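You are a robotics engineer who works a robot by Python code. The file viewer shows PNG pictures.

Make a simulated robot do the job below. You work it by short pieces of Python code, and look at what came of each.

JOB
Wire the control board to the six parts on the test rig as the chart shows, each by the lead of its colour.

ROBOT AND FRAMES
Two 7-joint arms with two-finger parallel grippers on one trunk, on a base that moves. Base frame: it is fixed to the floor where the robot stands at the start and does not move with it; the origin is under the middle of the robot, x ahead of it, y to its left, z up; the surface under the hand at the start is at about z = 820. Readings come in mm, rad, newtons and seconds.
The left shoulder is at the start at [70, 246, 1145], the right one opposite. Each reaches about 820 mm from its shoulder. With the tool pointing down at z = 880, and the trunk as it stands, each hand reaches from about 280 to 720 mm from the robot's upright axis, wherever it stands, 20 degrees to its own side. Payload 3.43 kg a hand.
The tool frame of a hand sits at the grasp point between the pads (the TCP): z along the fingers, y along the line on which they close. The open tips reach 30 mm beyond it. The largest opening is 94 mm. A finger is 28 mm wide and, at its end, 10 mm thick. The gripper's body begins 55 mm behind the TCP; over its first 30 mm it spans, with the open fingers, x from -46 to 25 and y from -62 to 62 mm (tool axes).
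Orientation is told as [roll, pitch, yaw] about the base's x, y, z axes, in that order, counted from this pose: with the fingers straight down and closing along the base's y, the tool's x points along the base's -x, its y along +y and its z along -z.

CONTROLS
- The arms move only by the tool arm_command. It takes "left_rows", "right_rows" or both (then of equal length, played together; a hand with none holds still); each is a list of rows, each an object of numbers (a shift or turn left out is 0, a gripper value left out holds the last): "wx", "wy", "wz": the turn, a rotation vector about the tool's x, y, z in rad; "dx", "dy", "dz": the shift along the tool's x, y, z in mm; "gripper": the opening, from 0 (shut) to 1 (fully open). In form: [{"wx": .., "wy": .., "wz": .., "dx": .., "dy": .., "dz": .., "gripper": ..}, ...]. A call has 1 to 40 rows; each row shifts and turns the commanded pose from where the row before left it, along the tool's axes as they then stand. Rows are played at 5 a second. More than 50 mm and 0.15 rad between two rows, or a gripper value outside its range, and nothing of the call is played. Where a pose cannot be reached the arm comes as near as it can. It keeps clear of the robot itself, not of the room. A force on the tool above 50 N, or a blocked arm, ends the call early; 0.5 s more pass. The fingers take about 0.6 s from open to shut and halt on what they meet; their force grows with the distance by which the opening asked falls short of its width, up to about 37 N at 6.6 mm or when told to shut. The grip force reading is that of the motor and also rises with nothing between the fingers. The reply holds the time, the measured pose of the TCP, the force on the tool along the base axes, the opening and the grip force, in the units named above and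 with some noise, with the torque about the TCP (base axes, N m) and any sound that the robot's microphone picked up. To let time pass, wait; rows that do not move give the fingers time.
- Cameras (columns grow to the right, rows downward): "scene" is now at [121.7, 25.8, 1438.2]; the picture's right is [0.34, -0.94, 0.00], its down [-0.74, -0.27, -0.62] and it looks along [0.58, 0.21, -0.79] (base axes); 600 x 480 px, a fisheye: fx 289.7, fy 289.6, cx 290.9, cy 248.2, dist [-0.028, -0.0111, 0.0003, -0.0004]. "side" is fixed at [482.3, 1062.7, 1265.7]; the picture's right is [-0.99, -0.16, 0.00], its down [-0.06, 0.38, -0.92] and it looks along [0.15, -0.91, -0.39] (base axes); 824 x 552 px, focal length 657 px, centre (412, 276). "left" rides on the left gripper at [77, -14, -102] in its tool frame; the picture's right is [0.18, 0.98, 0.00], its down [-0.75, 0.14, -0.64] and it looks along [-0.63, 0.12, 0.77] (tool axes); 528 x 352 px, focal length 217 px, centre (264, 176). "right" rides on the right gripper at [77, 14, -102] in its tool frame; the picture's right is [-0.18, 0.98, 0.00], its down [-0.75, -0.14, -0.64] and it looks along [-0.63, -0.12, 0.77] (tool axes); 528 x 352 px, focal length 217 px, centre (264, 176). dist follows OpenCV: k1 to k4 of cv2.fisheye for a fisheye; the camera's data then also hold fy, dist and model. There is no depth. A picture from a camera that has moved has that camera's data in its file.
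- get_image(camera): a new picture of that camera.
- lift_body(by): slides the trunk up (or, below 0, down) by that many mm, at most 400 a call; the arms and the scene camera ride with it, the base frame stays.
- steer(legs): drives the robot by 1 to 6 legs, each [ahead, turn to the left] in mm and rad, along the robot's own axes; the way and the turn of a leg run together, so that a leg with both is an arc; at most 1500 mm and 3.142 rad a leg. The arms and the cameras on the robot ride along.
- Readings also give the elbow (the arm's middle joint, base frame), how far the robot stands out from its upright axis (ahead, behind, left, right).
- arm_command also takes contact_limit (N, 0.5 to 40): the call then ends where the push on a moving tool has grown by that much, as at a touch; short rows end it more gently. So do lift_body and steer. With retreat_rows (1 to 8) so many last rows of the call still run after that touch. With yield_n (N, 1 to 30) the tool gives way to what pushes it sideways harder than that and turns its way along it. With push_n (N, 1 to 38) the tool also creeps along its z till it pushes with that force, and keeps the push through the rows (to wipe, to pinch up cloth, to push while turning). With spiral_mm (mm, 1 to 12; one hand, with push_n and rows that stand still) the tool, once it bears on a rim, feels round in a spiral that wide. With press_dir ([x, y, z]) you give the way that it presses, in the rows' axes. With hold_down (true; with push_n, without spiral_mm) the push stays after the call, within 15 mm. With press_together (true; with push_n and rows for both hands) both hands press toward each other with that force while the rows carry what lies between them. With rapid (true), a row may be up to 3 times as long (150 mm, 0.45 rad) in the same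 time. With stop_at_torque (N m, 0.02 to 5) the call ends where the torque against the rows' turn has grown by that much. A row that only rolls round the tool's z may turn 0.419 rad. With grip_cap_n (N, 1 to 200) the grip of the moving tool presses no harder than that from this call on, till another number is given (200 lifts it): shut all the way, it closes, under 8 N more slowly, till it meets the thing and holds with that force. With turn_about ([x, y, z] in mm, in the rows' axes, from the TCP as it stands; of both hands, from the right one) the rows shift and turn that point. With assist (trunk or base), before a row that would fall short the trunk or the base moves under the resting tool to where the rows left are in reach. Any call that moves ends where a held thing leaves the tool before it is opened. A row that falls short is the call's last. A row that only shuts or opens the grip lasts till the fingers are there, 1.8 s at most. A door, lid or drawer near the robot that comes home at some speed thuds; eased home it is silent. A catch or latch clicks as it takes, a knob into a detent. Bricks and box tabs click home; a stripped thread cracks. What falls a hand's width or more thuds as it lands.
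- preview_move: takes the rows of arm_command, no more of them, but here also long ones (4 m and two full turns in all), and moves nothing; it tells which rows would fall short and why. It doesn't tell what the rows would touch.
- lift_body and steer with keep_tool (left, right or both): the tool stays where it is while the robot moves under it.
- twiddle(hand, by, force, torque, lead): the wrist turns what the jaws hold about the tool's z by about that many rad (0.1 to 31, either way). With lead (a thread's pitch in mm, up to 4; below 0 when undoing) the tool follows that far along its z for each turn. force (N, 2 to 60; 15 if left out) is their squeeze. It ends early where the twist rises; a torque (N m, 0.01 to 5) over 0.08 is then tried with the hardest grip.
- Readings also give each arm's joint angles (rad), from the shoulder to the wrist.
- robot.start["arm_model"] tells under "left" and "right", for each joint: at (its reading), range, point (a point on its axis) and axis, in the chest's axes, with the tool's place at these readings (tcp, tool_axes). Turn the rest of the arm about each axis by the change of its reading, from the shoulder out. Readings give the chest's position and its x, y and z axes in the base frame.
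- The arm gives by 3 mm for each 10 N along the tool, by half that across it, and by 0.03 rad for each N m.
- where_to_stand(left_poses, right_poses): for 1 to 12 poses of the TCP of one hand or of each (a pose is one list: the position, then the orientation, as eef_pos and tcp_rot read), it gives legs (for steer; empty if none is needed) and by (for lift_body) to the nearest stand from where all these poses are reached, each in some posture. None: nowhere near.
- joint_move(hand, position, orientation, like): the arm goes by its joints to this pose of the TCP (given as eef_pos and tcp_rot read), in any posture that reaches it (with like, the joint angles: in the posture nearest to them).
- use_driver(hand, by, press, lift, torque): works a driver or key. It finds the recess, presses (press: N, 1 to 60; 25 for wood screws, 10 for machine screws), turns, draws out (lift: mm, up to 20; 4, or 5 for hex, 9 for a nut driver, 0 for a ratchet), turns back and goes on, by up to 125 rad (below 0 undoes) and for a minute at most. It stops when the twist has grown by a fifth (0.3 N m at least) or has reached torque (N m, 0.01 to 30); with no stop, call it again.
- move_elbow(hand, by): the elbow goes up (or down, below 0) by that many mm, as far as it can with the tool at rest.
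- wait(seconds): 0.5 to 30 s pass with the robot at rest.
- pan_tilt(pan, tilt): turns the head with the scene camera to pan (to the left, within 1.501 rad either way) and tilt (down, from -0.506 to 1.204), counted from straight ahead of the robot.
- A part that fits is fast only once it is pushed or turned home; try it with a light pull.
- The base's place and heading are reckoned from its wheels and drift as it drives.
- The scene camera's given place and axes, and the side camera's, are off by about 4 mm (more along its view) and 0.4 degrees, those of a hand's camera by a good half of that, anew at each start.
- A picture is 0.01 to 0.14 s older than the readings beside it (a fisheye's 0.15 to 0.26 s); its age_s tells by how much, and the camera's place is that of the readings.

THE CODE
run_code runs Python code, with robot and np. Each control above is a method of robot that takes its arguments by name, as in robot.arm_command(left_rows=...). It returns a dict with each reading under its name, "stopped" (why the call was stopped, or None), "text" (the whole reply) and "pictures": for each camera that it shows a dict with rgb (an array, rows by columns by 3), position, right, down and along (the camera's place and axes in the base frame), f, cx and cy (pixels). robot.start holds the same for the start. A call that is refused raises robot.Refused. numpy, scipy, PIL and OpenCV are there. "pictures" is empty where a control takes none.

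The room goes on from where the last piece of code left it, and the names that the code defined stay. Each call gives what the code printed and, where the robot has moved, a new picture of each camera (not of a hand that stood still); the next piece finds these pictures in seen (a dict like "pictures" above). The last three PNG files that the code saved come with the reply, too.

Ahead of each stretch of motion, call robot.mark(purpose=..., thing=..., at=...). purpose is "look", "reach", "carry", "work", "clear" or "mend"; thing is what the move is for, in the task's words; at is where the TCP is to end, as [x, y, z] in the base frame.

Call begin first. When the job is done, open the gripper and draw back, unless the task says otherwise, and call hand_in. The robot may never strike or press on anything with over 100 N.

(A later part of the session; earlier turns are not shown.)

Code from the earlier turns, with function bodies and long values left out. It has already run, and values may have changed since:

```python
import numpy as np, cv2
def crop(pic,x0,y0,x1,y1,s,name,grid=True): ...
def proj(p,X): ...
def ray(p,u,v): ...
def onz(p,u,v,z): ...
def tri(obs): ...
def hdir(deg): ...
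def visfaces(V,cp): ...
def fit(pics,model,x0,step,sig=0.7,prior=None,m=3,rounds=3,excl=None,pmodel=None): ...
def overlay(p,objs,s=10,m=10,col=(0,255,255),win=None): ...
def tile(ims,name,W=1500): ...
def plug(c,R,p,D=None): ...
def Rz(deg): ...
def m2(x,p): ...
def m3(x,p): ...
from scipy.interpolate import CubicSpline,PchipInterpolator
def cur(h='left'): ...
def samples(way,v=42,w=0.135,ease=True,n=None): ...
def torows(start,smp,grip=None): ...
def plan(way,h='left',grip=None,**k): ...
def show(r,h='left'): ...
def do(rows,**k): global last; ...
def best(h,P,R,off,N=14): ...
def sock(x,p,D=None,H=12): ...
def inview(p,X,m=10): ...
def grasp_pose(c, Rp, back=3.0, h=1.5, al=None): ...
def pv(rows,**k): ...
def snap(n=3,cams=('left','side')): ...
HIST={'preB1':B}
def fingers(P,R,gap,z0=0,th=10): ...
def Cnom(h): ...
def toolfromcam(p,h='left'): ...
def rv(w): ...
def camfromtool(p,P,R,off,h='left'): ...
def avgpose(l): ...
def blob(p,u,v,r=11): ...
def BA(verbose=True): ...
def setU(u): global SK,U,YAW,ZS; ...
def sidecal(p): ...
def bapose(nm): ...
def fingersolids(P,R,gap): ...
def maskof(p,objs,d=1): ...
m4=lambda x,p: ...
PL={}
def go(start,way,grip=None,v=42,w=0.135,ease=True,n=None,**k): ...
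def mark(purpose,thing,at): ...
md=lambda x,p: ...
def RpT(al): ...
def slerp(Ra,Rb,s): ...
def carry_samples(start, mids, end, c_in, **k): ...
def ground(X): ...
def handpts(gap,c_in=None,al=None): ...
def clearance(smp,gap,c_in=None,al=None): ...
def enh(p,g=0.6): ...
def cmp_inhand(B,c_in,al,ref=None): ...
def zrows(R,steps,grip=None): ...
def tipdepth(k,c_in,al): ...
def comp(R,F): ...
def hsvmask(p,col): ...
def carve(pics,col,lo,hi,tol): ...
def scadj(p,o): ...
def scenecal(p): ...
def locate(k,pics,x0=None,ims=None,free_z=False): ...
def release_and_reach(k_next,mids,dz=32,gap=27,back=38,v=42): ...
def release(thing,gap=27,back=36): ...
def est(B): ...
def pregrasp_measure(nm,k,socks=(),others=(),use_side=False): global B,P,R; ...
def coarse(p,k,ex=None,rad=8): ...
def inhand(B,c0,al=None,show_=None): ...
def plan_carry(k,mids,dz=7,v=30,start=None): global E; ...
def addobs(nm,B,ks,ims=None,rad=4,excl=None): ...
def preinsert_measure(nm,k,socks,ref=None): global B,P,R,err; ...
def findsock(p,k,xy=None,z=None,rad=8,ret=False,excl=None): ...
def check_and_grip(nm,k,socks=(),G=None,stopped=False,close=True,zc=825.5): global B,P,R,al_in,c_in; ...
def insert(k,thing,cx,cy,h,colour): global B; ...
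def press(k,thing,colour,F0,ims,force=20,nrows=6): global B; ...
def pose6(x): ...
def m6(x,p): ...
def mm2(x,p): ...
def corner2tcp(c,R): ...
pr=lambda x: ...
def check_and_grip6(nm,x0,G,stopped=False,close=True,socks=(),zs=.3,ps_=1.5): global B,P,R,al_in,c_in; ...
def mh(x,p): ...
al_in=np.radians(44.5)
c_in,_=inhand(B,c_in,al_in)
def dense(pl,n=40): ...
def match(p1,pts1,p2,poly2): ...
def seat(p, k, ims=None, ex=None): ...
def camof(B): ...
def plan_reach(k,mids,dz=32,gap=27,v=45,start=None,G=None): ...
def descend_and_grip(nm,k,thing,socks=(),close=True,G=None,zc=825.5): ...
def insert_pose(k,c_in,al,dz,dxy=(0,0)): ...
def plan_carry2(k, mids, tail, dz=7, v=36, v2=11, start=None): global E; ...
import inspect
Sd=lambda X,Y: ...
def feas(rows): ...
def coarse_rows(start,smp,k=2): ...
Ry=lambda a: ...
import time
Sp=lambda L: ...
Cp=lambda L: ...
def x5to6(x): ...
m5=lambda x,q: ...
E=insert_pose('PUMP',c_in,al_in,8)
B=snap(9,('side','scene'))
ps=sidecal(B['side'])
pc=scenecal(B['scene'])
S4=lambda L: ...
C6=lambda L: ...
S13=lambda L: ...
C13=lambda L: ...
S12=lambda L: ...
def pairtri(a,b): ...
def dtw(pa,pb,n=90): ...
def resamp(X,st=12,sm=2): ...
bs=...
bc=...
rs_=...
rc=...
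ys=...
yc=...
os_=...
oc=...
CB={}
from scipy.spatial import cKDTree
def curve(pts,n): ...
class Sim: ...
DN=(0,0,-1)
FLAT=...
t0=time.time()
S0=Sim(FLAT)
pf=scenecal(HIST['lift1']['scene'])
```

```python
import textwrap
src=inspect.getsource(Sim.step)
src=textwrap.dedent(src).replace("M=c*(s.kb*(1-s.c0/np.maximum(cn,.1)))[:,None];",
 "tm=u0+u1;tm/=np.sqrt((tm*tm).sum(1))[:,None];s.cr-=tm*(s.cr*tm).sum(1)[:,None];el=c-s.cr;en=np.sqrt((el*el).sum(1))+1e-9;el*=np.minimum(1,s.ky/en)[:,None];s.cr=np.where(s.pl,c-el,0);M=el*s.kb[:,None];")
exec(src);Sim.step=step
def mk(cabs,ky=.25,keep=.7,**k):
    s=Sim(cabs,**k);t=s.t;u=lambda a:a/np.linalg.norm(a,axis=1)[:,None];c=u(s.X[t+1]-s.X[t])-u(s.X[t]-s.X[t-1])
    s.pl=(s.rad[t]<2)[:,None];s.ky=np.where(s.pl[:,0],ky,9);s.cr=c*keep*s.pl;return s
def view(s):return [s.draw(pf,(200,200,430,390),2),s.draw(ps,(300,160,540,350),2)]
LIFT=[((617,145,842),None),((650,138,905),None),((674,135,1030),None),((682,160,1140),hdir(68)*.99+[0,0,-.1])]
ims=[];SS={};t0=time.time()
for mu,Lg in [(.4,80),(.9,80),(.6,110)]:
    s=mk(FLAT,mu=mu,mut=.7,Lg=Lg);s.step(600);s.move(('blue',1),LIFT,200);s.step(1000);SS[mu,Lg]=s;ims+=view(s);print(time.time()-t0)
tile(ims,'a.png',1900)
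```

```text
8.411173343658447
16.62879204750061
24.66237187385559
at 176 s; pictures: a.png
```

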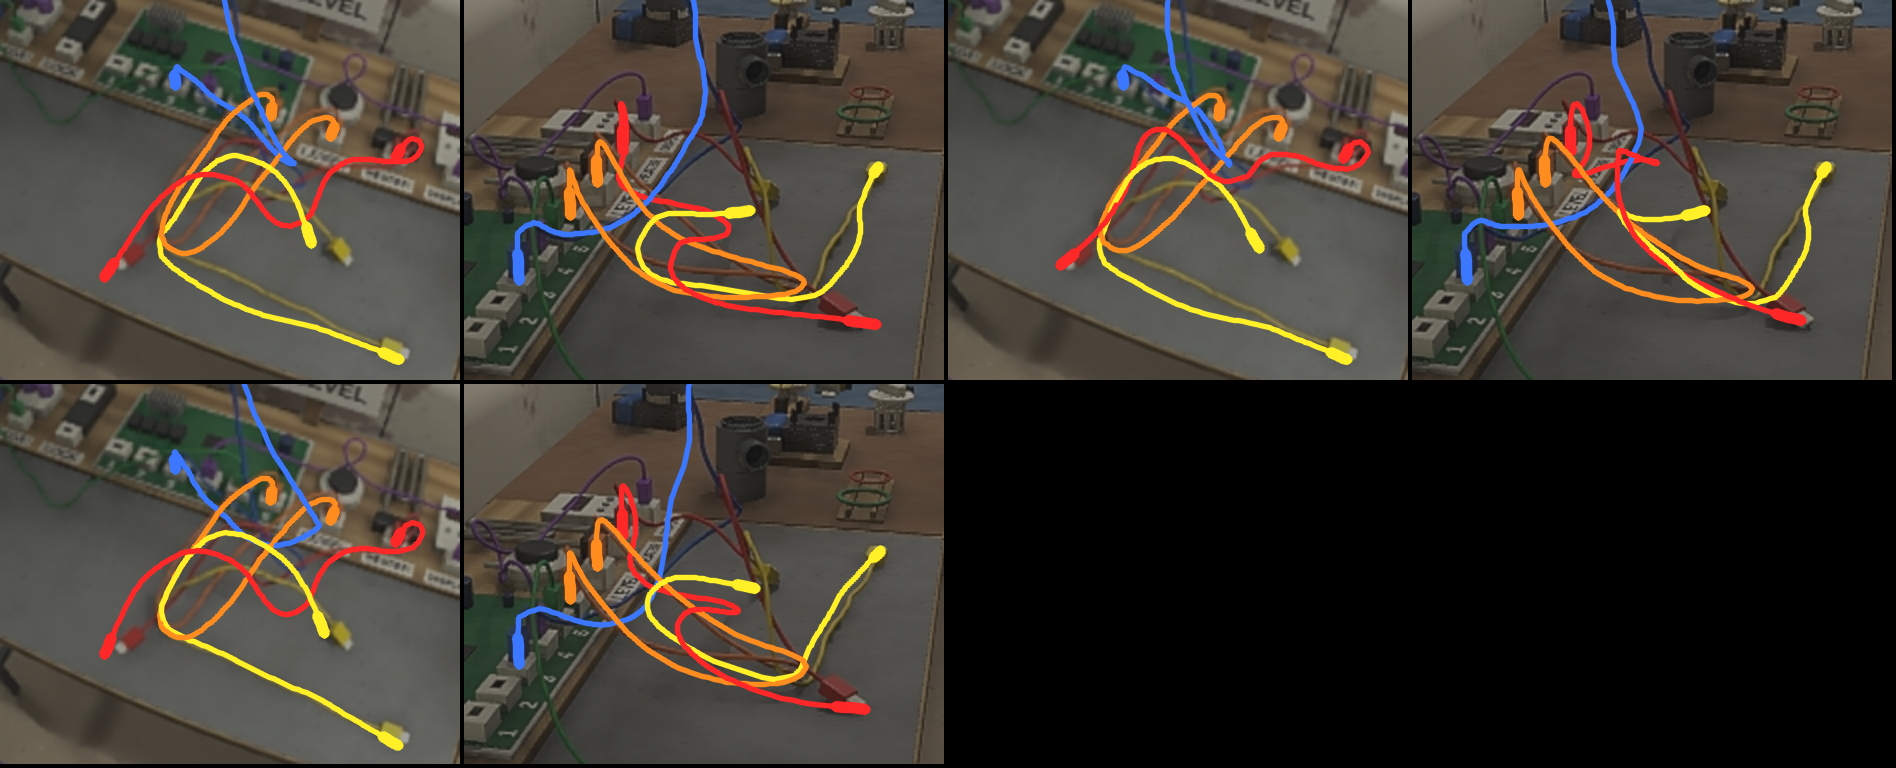

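```python
print(np.round(CB['blue'][16:32]).astype(int).tolist());print(np.round(CB['red'][10:32]).astype(int).tolist())
y2=[onz(pc,*a,823)-[4,0,0] for a in yc[-7:]];print(np.round(y2).astype(int).tolist())
ims=[]
PL['Y1']=(590,-55,-140);PL['R2']=(520,172,130)
xr,sd,e=fit([ps,pc],m6,[520,170,130,831,25,0],[1,1,3,1,3,3],[.7,.9]);print('R2',xr,e);ims+=[overlay(q,m6(xr,q),10,8) for q in(ps,pc)]
X,_=pairtri((451.5,255),(230+845/6,200+752/6));print(X)
xy,sd,e=fit([ps,pc],m6,[X[0],X[1],-135,X[2],35,0],[1,1,3,1,3,3],[.7,.9]);print('Y1',xy,e);ims+=[overlay(q,m6(xy,q),10,8) for q in(ps,pc)]
tile(ims,'a.png',1900)
def crossings(s,p):
    nm=list(s.idx)
    for i,a in enumerate(nm):
        for b in nm[i+1:]:
            A,Bq=s.X[s.idx[a]],s.X[s.idx[b]];ua,ub=(proj(p,A),proj(p,Bq)) if p is not None else (A[:,:2],Bq[:,:2]);o=[]
            for k in range(len(A)-1):
                for j in range(len(Bq)-1):
                    Mx=np.c_[ua[k+1]-ua[k],ub[j]-ub[j+1]]
                    if abs(np.linalg.det(Mx))<1e-9:continue
                    u,v=np.linalg.solve(Mx,ub[j]-ua[k])
                    if 0<=u<1 and 0<=v<1:
                        xa,xb=A[k]+u*(A[k+1]-A[k]),Bq[j]+v*(Bq[j+1]-Bq[j]);d=(np.linalg.norm(xb-p['position'])-np.linalg.norm(xa-p['position'])) if p is not None else xa[2]-xb[2];o.append((k,j,round(float(d),1)))
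            if o:print(a,'over(+)',b,o)
```

```text
[[678, 33, 860], [671, 25, 864], [663, 18, 871], [654, 14, 878], [645, 11, 886], [636, 13, 893], [628, 17, 901], [620, 21, 909], [615, 25, 919], [613, 32, 929], [614, 40, 937], [617, 49, 945], [620, 57, 953], [624, 63, 963], [628, 68, 973], [631, 72, 984]]
[[684, -41, 883], [677, -33, 888], [670, -24, 893], [663, -16, 897], [655, -7, 901], [647, 1, 902], [639, 10, 902], [630, 18, 900], [622, 25, 896], [614, 33, 892], [606, 42, 891], [602, 51, 898], [603, 56, 908], [607, 58, 919], [612, 57, 930], [617, 55, 941], [620, 56, 952], [621, 64, 961], [619, 75, 966], [615, 86, 966], [611, 95, 960], [607, 101, 950]]
[[538, 118, 823], [536, 81, 823], [532, 36, 823], [524, -5, 823], [520, -45, 823], [510, -87, 823], [505, -127, 823]]
R2 [519.78 166.74 134.5  829.9   40.88 -19.51] 11.83300802384463
[596.29 -56.3  834.8 ]
Y1 [ 599.32  -52.07 -115.82  837.41   27.31   -4.73] 12.218823151895577
at 176 s; pictures: a.png
```

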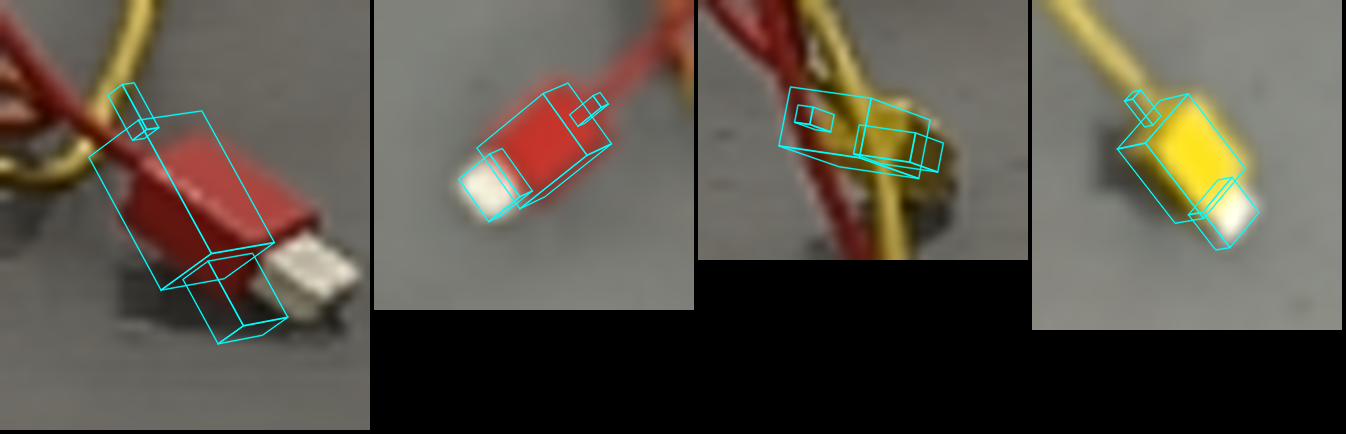

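```python
bl=[(752,203,877),(750,199,889),(743,188,888),(734,163,872),(728,140,860),(721,118,854),(710,96,852),(698,76,854),(688,54,856),(678,33,860),(663,17,870),(645,7,884),(631,6,899),(620,14,912),(613,26,923),(611,40,937),(617,54,950),(624,60,962),(630,68,976),(634,76,995),(637,83,1017),(641,91,1040),(646,96,1063),(652,102,1085),(657,110,1107),(664,124,1128),(677,149,1141)]
rd=[(736,-96,877),(738,-101,892),(738,-114,892),(733,-113,877),(723,-98,870),(708,-80,869),(696,-60,875),(684,-41,883),(670,-24,893),(655,-7,901),(639,11,901),(622,25,896),(606,40,890),(601,51,897),(604,56,908),(613,55,930),(622,52,948),(622,58,963),(618,73,968),(615,86,966),(611,95,960),(603,105,940),(595,113,919),(584,120,896),(573,127,877),(561,136,860),(547,148,847),(526,161,835)]
ye=[(600,-42,842),(603,-30,864),(606,-12,884),(606,9,897),(603,31,905),(598,54,912),(594,77,918),(586,100,913),(577,120,900),(572,134,882),(568,143,862),(564,148,843),(558,150,833),(545,144,826),(538,120,823),(536,81,822),(532,36,822),(524,-5,822),(519,-45,822),(508,-87,823),(500,-127,825.5)]
og=[(745.3,71.7,877),(745,75,892),(741,85,896),(732,102,885),(719,116,870),(703,128,858),(684,139,850),(662,146,845),(639,152,844),(615,155,845),(591,156,846),(568,154,845),(553,146,839),(552,132,830),(564,123,824),(586,115,829),(606,108,838),(626,99,847),(646,90,857),(664,78,868),(681,64,877),(698,51,887),(714,37,896),(729,19,900),(739,0,894),(741,-9,877)]
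NOW={'blue':(bl,('fix',DN),('plug',hdir(68)*.99+[0,0,-.1]),.5),'red':(rd,('fix',DN),('plug',hdir(138)*.9+[0,0,-.42]),.5),'yellow':(ye,('plug',hdir(-112)*.85+[0,0,-.5]),('plug',hdir(-100)),.5),'orange':(og,('fix',DN),('fix',DN),.5)}
s=mk(NOW,mu=.9,mut=.7,Lg=100,keep=.85);print(s.L);crossings(s,pf);ims=view(s)
s.grab(('blue',1));s.step(1600);crossings(s,pf);ims+=view(s);tile([cv2.resize(i,None,fx=2,fy=2) for i in ims],'a.png',1900)
```

```text
{'blue': np.float64(582.1582652591514), 'red': np.float64(554.8994506509732), 'yellow': np.float64(570.5072758078726), 'orange': np.float64(548.1018708890114)}
blue over(+) red [(25, 23, -28.2), (31, 25, 23.3), (36, 34, 7.6), (37, 37, -2.9)]
blue over(+) orange [(12, 10, -14.0), (18, 47, -25.8), (37, 46, 101.2), (43, 6, 159.2)]
red over(+) yellow [(27, 12, -16.9), (30, 14, -9.4), (49, 22, -10.0), (55, 29, 18.9)]
red over(+) orange [(37, 46, 104.0), (55, 28, 11.1)]
yellow over(+) orange [(18, 39, 78.6), (29, 28, -7.0)]
blue over(+) red [(14, 41, -126.7), (20, 33, -89.1), (24, 25, -12.1), (29, 24, 31.4), (33, 34, 8.1), (35, 38, -3.7)]
blue over(+) orange [(12, 11, -20.6), (19, 45, -55.8), (34, 46, 52.4), (41, 6, 118.3)]
red over(+) yellow [(27, 11, 4.0), (30, 13, 19.9), (50, 22, -4.1), (56, 28, 4.9)]
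red over(+) orange [(35, 47, 47.2), (56, 28, 3.5)]
yellow over(+) orange [(15, 43, 6.3), (29, 28, -4.2)]
at 176 s; pictures: a.png
```

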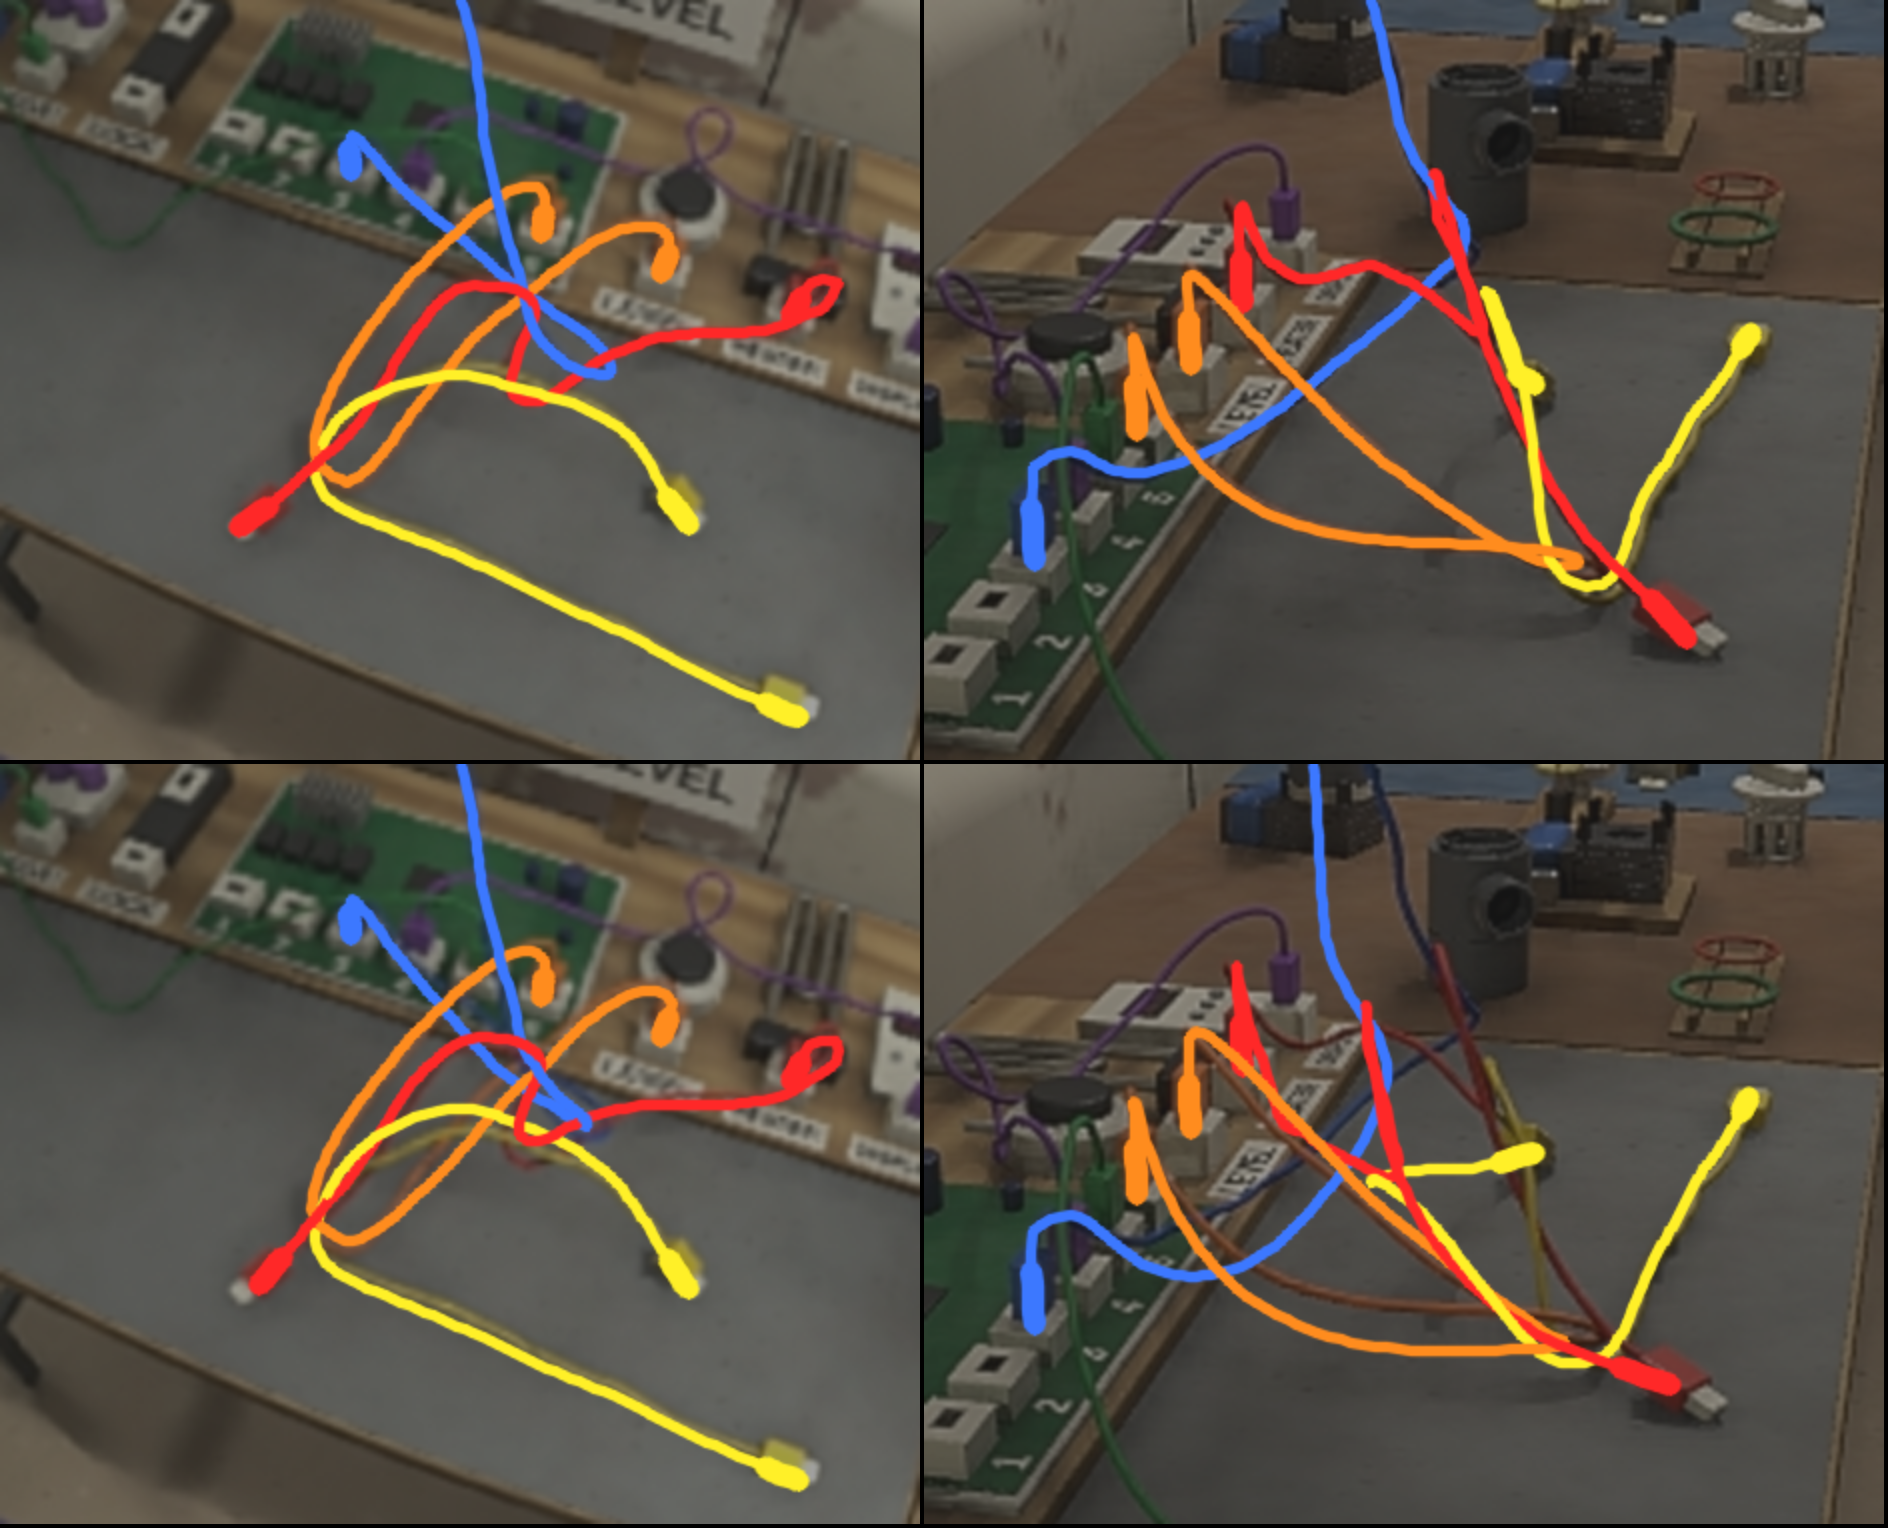

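```python
import os
print(os.cpu_count())
src2=src.replace("V[:,2]-=9810*dt*(w>0)","V[:,2]-=9810*s.gs*dt*(w>0)").replace("pen=np.minimum(rr[h]-L[h],.08)","pen=np.minimum(rr[h]-L[h],.3)")
exec(src2);Sim.step=step;Sim.gs=.25
def view(s):return [s.draw(pf,(160,170,430,390),1.7),s.draw(ps,(200,160,540,460),1.3)]
PA={'high':[((685,220,1230),None),((680,320,1280),None),((660,500,1150),None),((660,600,980),None),((740,565,910),(0.3,0.3,-1)),((770,546,866),(0,0,-1))],
    'low':[((670,260,1130),None),((650,400,1060),None),((640,540,980),None),((660,600,930),None),((740,565,910),(0.3,0.3,-1)),((770,546,866),(0,0,-1))]}
def run(nm,mu,Lg=100):
    s=mk(NOW,mu=mu,mut=.7,Lg=Lg,keep=.9,mp=7);s.grab(('blue',1));s.step(800);out=view(s)
    for i,w_ in enumerate(PA[nm]):
        s.move(('blue',1),[w_],200)
        if i in(0,1,3):out+=view(s)
    s.step(1000);out+=view(s);return s,out
t0=time.time();sH,o=run('high',.8);print(time.time()-t0);tile(o,'a.png',1900);crossings(sH,None)
```

```text
2
16.518252849578857
blue over(+) orange [(8, 13, -3.5), (13, 40, -5.1), (15, 37, 4.9), (20, 22, 7.7)]
red over(+) yellow [(49, 18, -52.2), (58, 31, 3.6)]
yellow over(+) orange [(21, 33, 6.5), (26, 30, -31.6)]
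at 176 s; pictures: a.png
```

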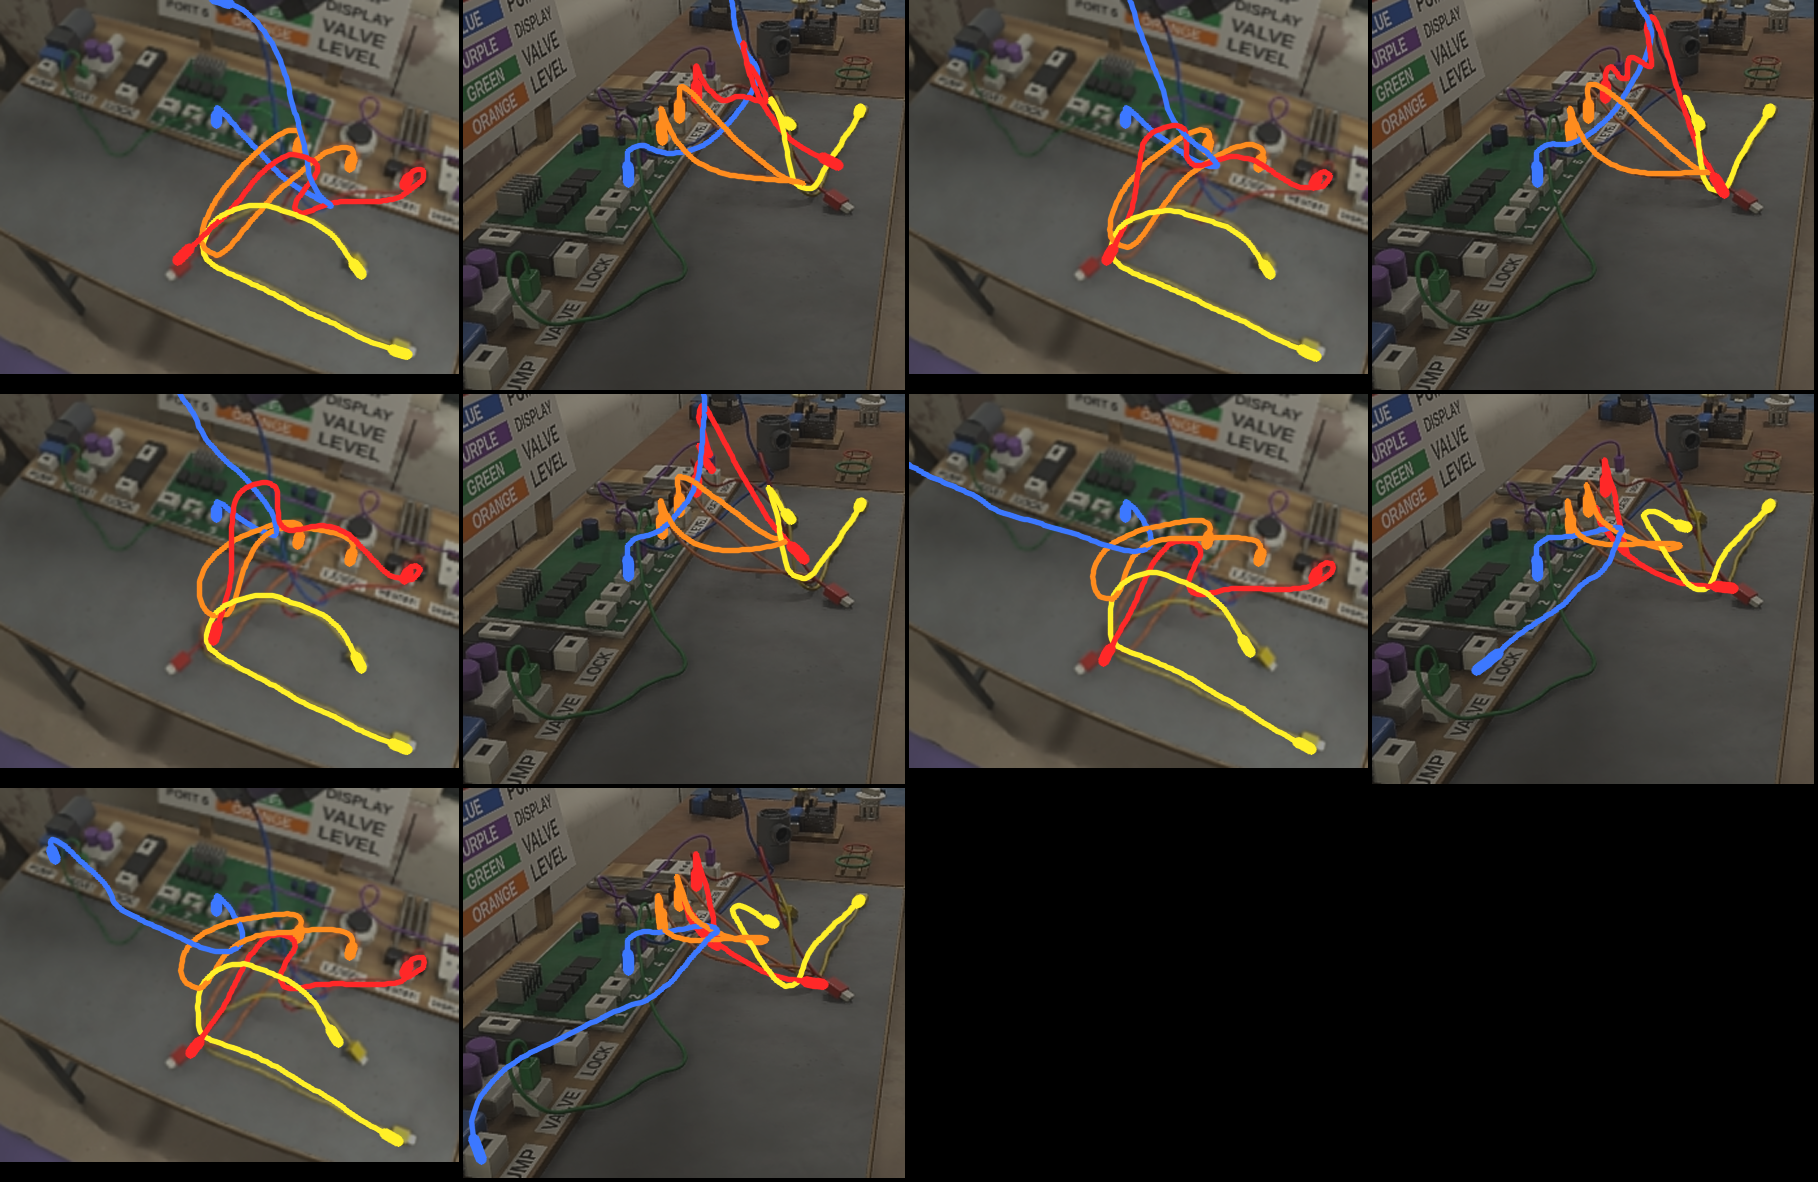

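```python
PA['lower']=[((670,250,1090),None),((655,340,1010),None),((640,450,950),None),((640,590,920),None),((740,565,910),(0.3,0.3,-1)),((770,546,866),(0,0,-1))]
PA['near']=[((620,250,1110),None),((570,350,1030),None),((560,460,960),None),((620,570,920),None),((740,565,910),(0.3,0.3,-1)),((770,546,866),(0,0,-1))]
def run(nm,mu,Lg=100,shots=(1,2,3)):
    s=mk(NOW,mu=mu,mut=.7,Lg=Lg,keep=.9,mp=7);s.grab(('blue',1));s.step(800);out=[];log=[]
    for i,(c1,a1) in enumerate(PA[nm]):
        c0=s.X[s.end['blue',1][0]].copy()
        s.move(('blue',1),[(c1,a1)],200);log.append([int(s.X[s.end[k][1]][2]) for k in[('red',1),('yellow',0)]])
        if i in shots:out+=view(s)
    s.step(1000);out+=view(s);print(nm,mu,'R2,Y1 z',log);return s,out
t0=time.time();sL,o=run('low',.8,shots=(0,1,2));sL2,o2=run('lower',.8,shots=(0,1,2));print(time.time()-t0);tile(o+o2,'a.png',1900);crossings(sL,None);crossings(sL2,None)
```

```text
low 0.8 R2,Y1 z [[829, 832], [829, 832], [825, 831], [825, 830], [825, 830], [825, 830]]
lower 0.8 R2,Y1 z [[828, 832], [828, 832], [828, 832], [825, 830], [825, 830], [825, 830]]
36.32514524459839
blue over(+) orange [(9, 13, -3.7), (13, 40, -4.2), (15, 37, 4.6), (20, 22, 3.6)]
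red over(+) yellow [(50, 22, -39.1), (55, 31, 3.4)]
yellow over(+) orange [(25, 31, 11.8), (28, 30, -17.1)]
blue over(+) orange [(9, 13, -4.1), (13, 39, -4.1), (15, 36, 6.0), (20, 24, 3.6)]
red over(+) yellow [(25, 7, -32.5), (34, 11, -5.0), (45, 17, -10.4), (55, 35, 4.4)]
yellow over(+) orange [(26, 31, 10.5), (29, 30, -14.2)]
at 176 s; pictures: a.png
```

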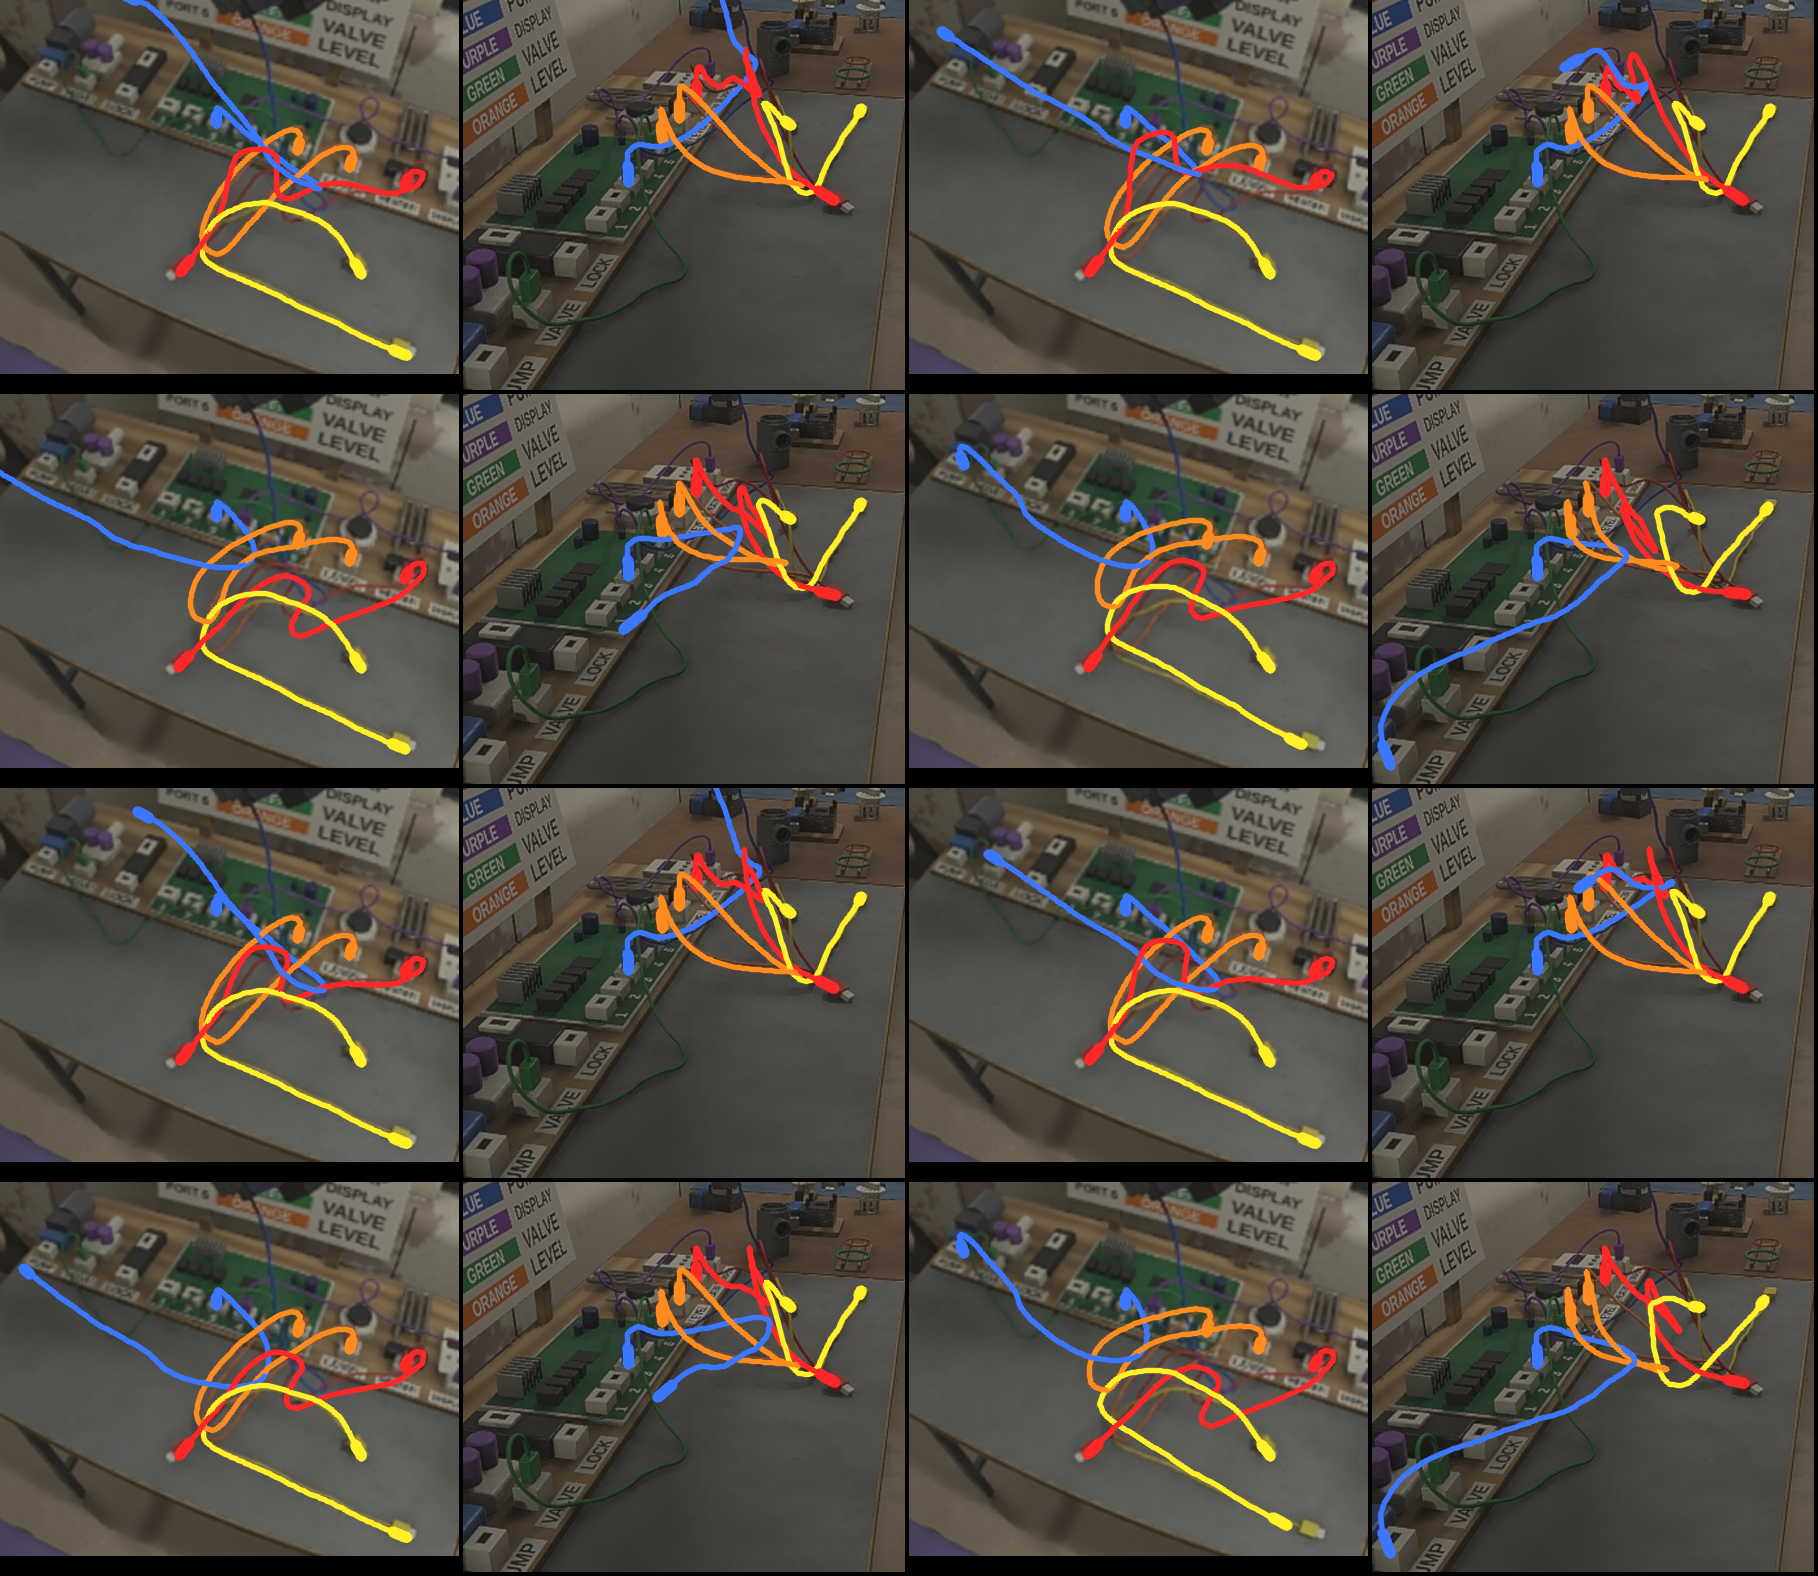

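```python
P,R=cur();Rt=slerp(R,E[1],0.2);T=(np.array([648,410,985.])-Rt@c_in,Rt)
smp=carry_samples((P,R),[((670,250,1095),0.3),((656,340,1025),0.7)],T,c_in,v=30)
clearance(smp,17,c_in,al_in);rows=torows((P,R),smp)
smp2=carry_samples(T,[((640,500,945),0.15),((645,590,925),0.5),((740,565,910),1.0)],E,c_in,v=40)
ok,t=feas(rows+torows(T,smp2));print(len(rows),t)
if ok:
    mark('carry','blue lead, drawn out from under the other leads on its way to PUMP',T[0]);r=do(rows)
    B=snap(5,('left','side','scene'));crop(enh(B['side']),280,160,540,400,4,'a.png');crop(enh(B['scene']),200,190,430,390,6,'b.png')
```

```text
fing [306, 297, 283, 269, 253, 235, 216, 198, 182, 168, 157, 152]
  body [341, 332, 319, 305, 290, 272, 254, 237, 222, 208, 198, 194]
  cam [444, 434, 420, 405, 389, 370, 350, 331, 314, 299, 287, 282]
  plug [302, 293, 279, 264, 248, 230, 210, 192, 176, 161, 150, 145]
12 every row is in reach
t 179.2 stop None pos [637.4, 401.3, 1012.6] rot [0.37, 0.481, -1.511] F [-0.2, -0.3, -0.5] T [-0.01, -0.02, -0.01] gap 17.0 36.9 q [2.082, 1.408, 1.122, 2.208, -1.395, -2.021, -0.175]
  | ["left joints allow a turn about the tool's z of: [2.793, -3.142]"]
at 179 s; pictures: scene, left, side, a.png, b.png
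```

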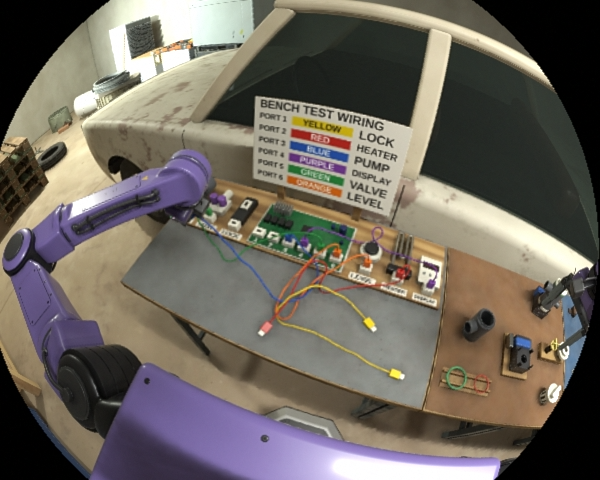

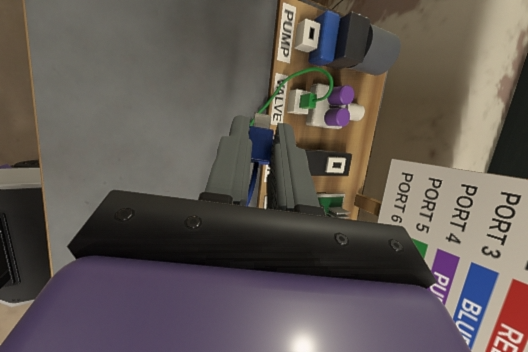

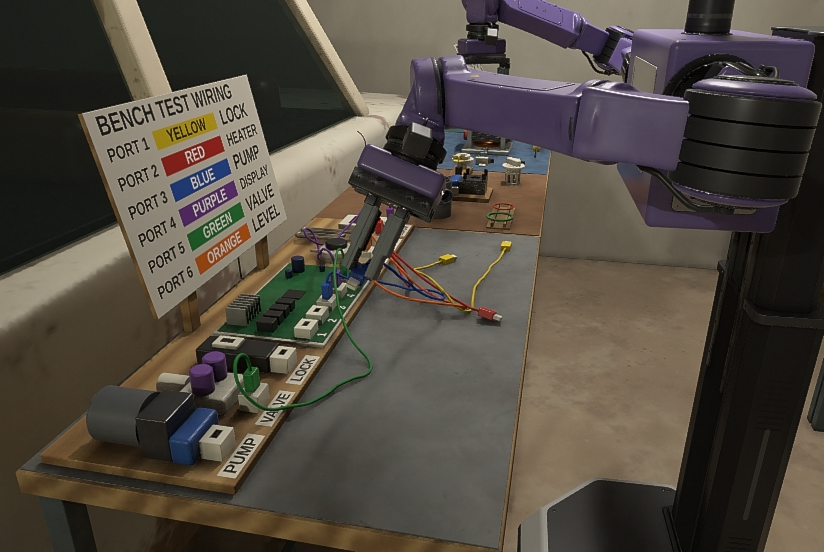

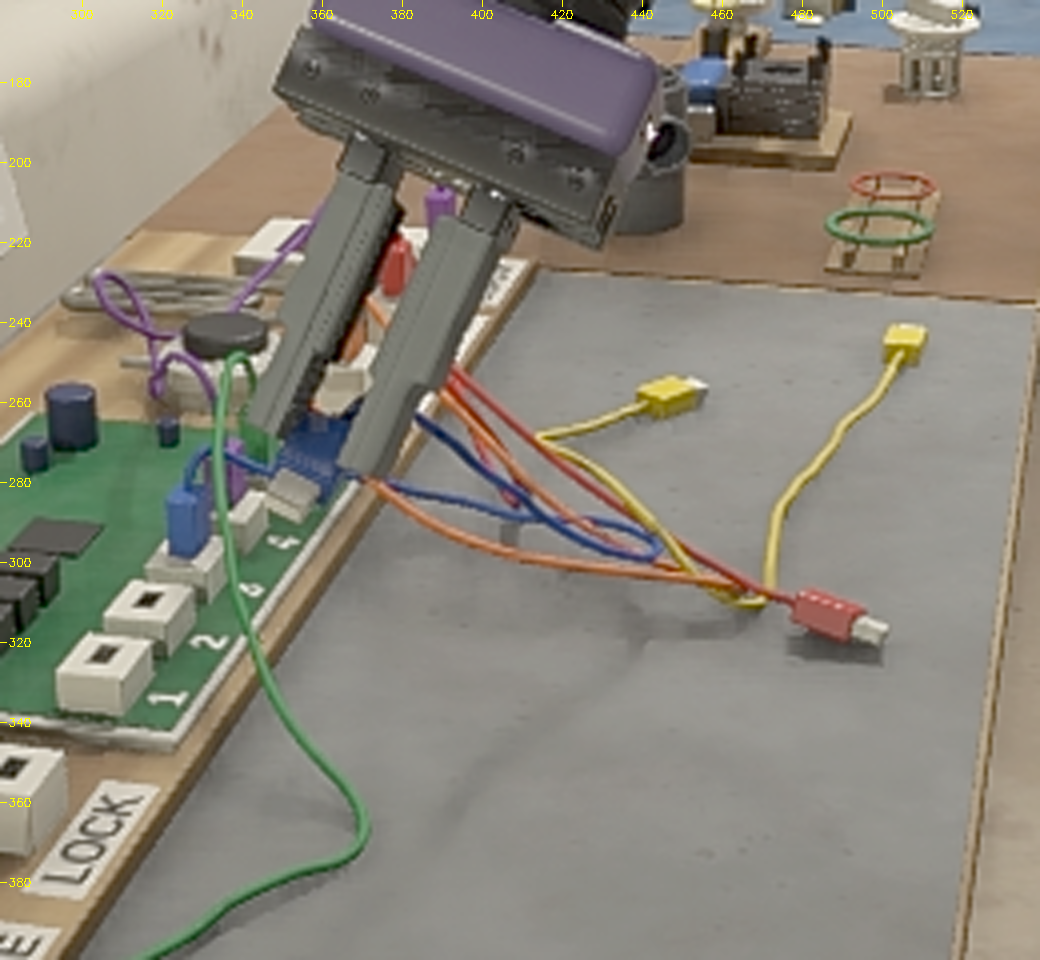

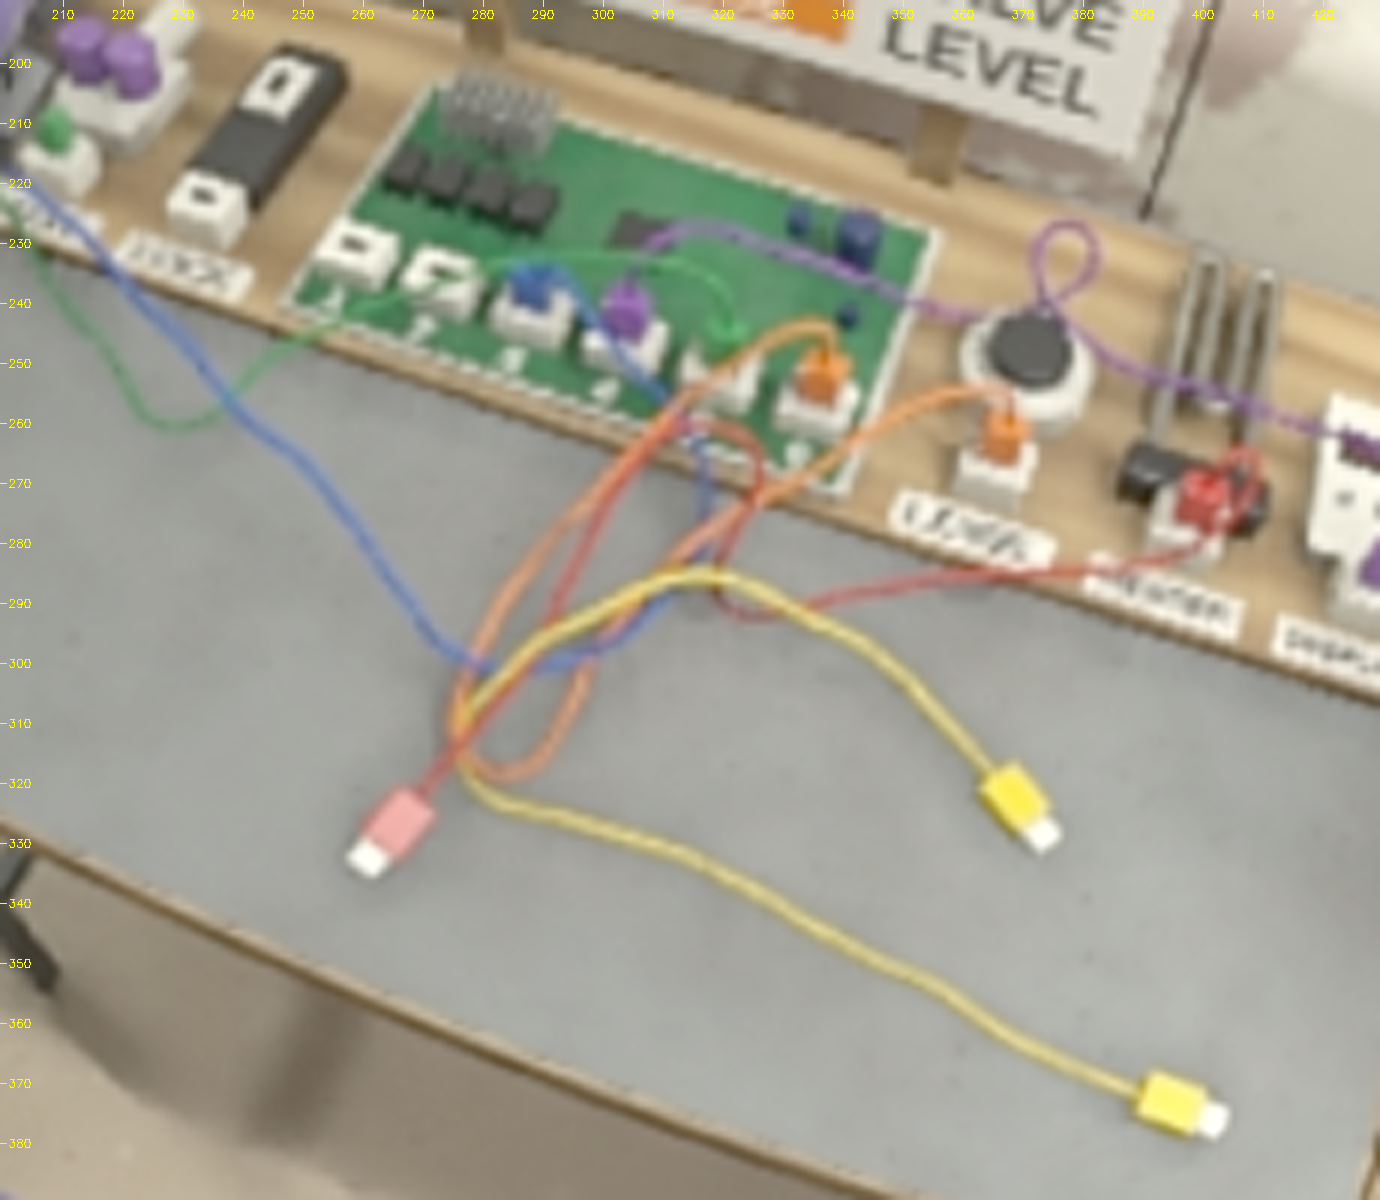

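```python
P,R=cur();Rt=slerp(R,E[1],0.25);T=(np.array([648,510,940.])-Rt@c_in,Rt)
smp=carry_samples((P,R),[],T,c_in,v=24)
rows=torows((P,R),smp)
smp2=carry_samples(T,[((670,580,920),0.5),((740,565,910),1.0)],E,c_in,v=40)
ok,t=feas(rows+torows(T,smp2));print(len(rows),t)
if ok:
    mark('carry','blue lead to PUMP',E[0]);r=do(rows)
    B=snap(5,('left','side','scene'));crop(enh(B['side']),240,190,540,430,4,'a.png');crop(enh(B['scene']),170,190,430,390,5,'b.png')
```

```text
7 every row is in reach
t 181.4 stop None pos [635.4, 506.1, 969.5] rot [0.451, 0.172, -1.175] F [0.2, 0.8, 0.2] T [0.01, 0.0, 0.02] gap 17.0 37.3 q [2.072, 1.681, 1.087, 2.032, -1.538, -1.663, -0.323]
  | ["left joints allow a turn about the tool's z of: [2.618, -3.316]"]
at 182 s; pictures: scene, left, side, a.png, b.png
```

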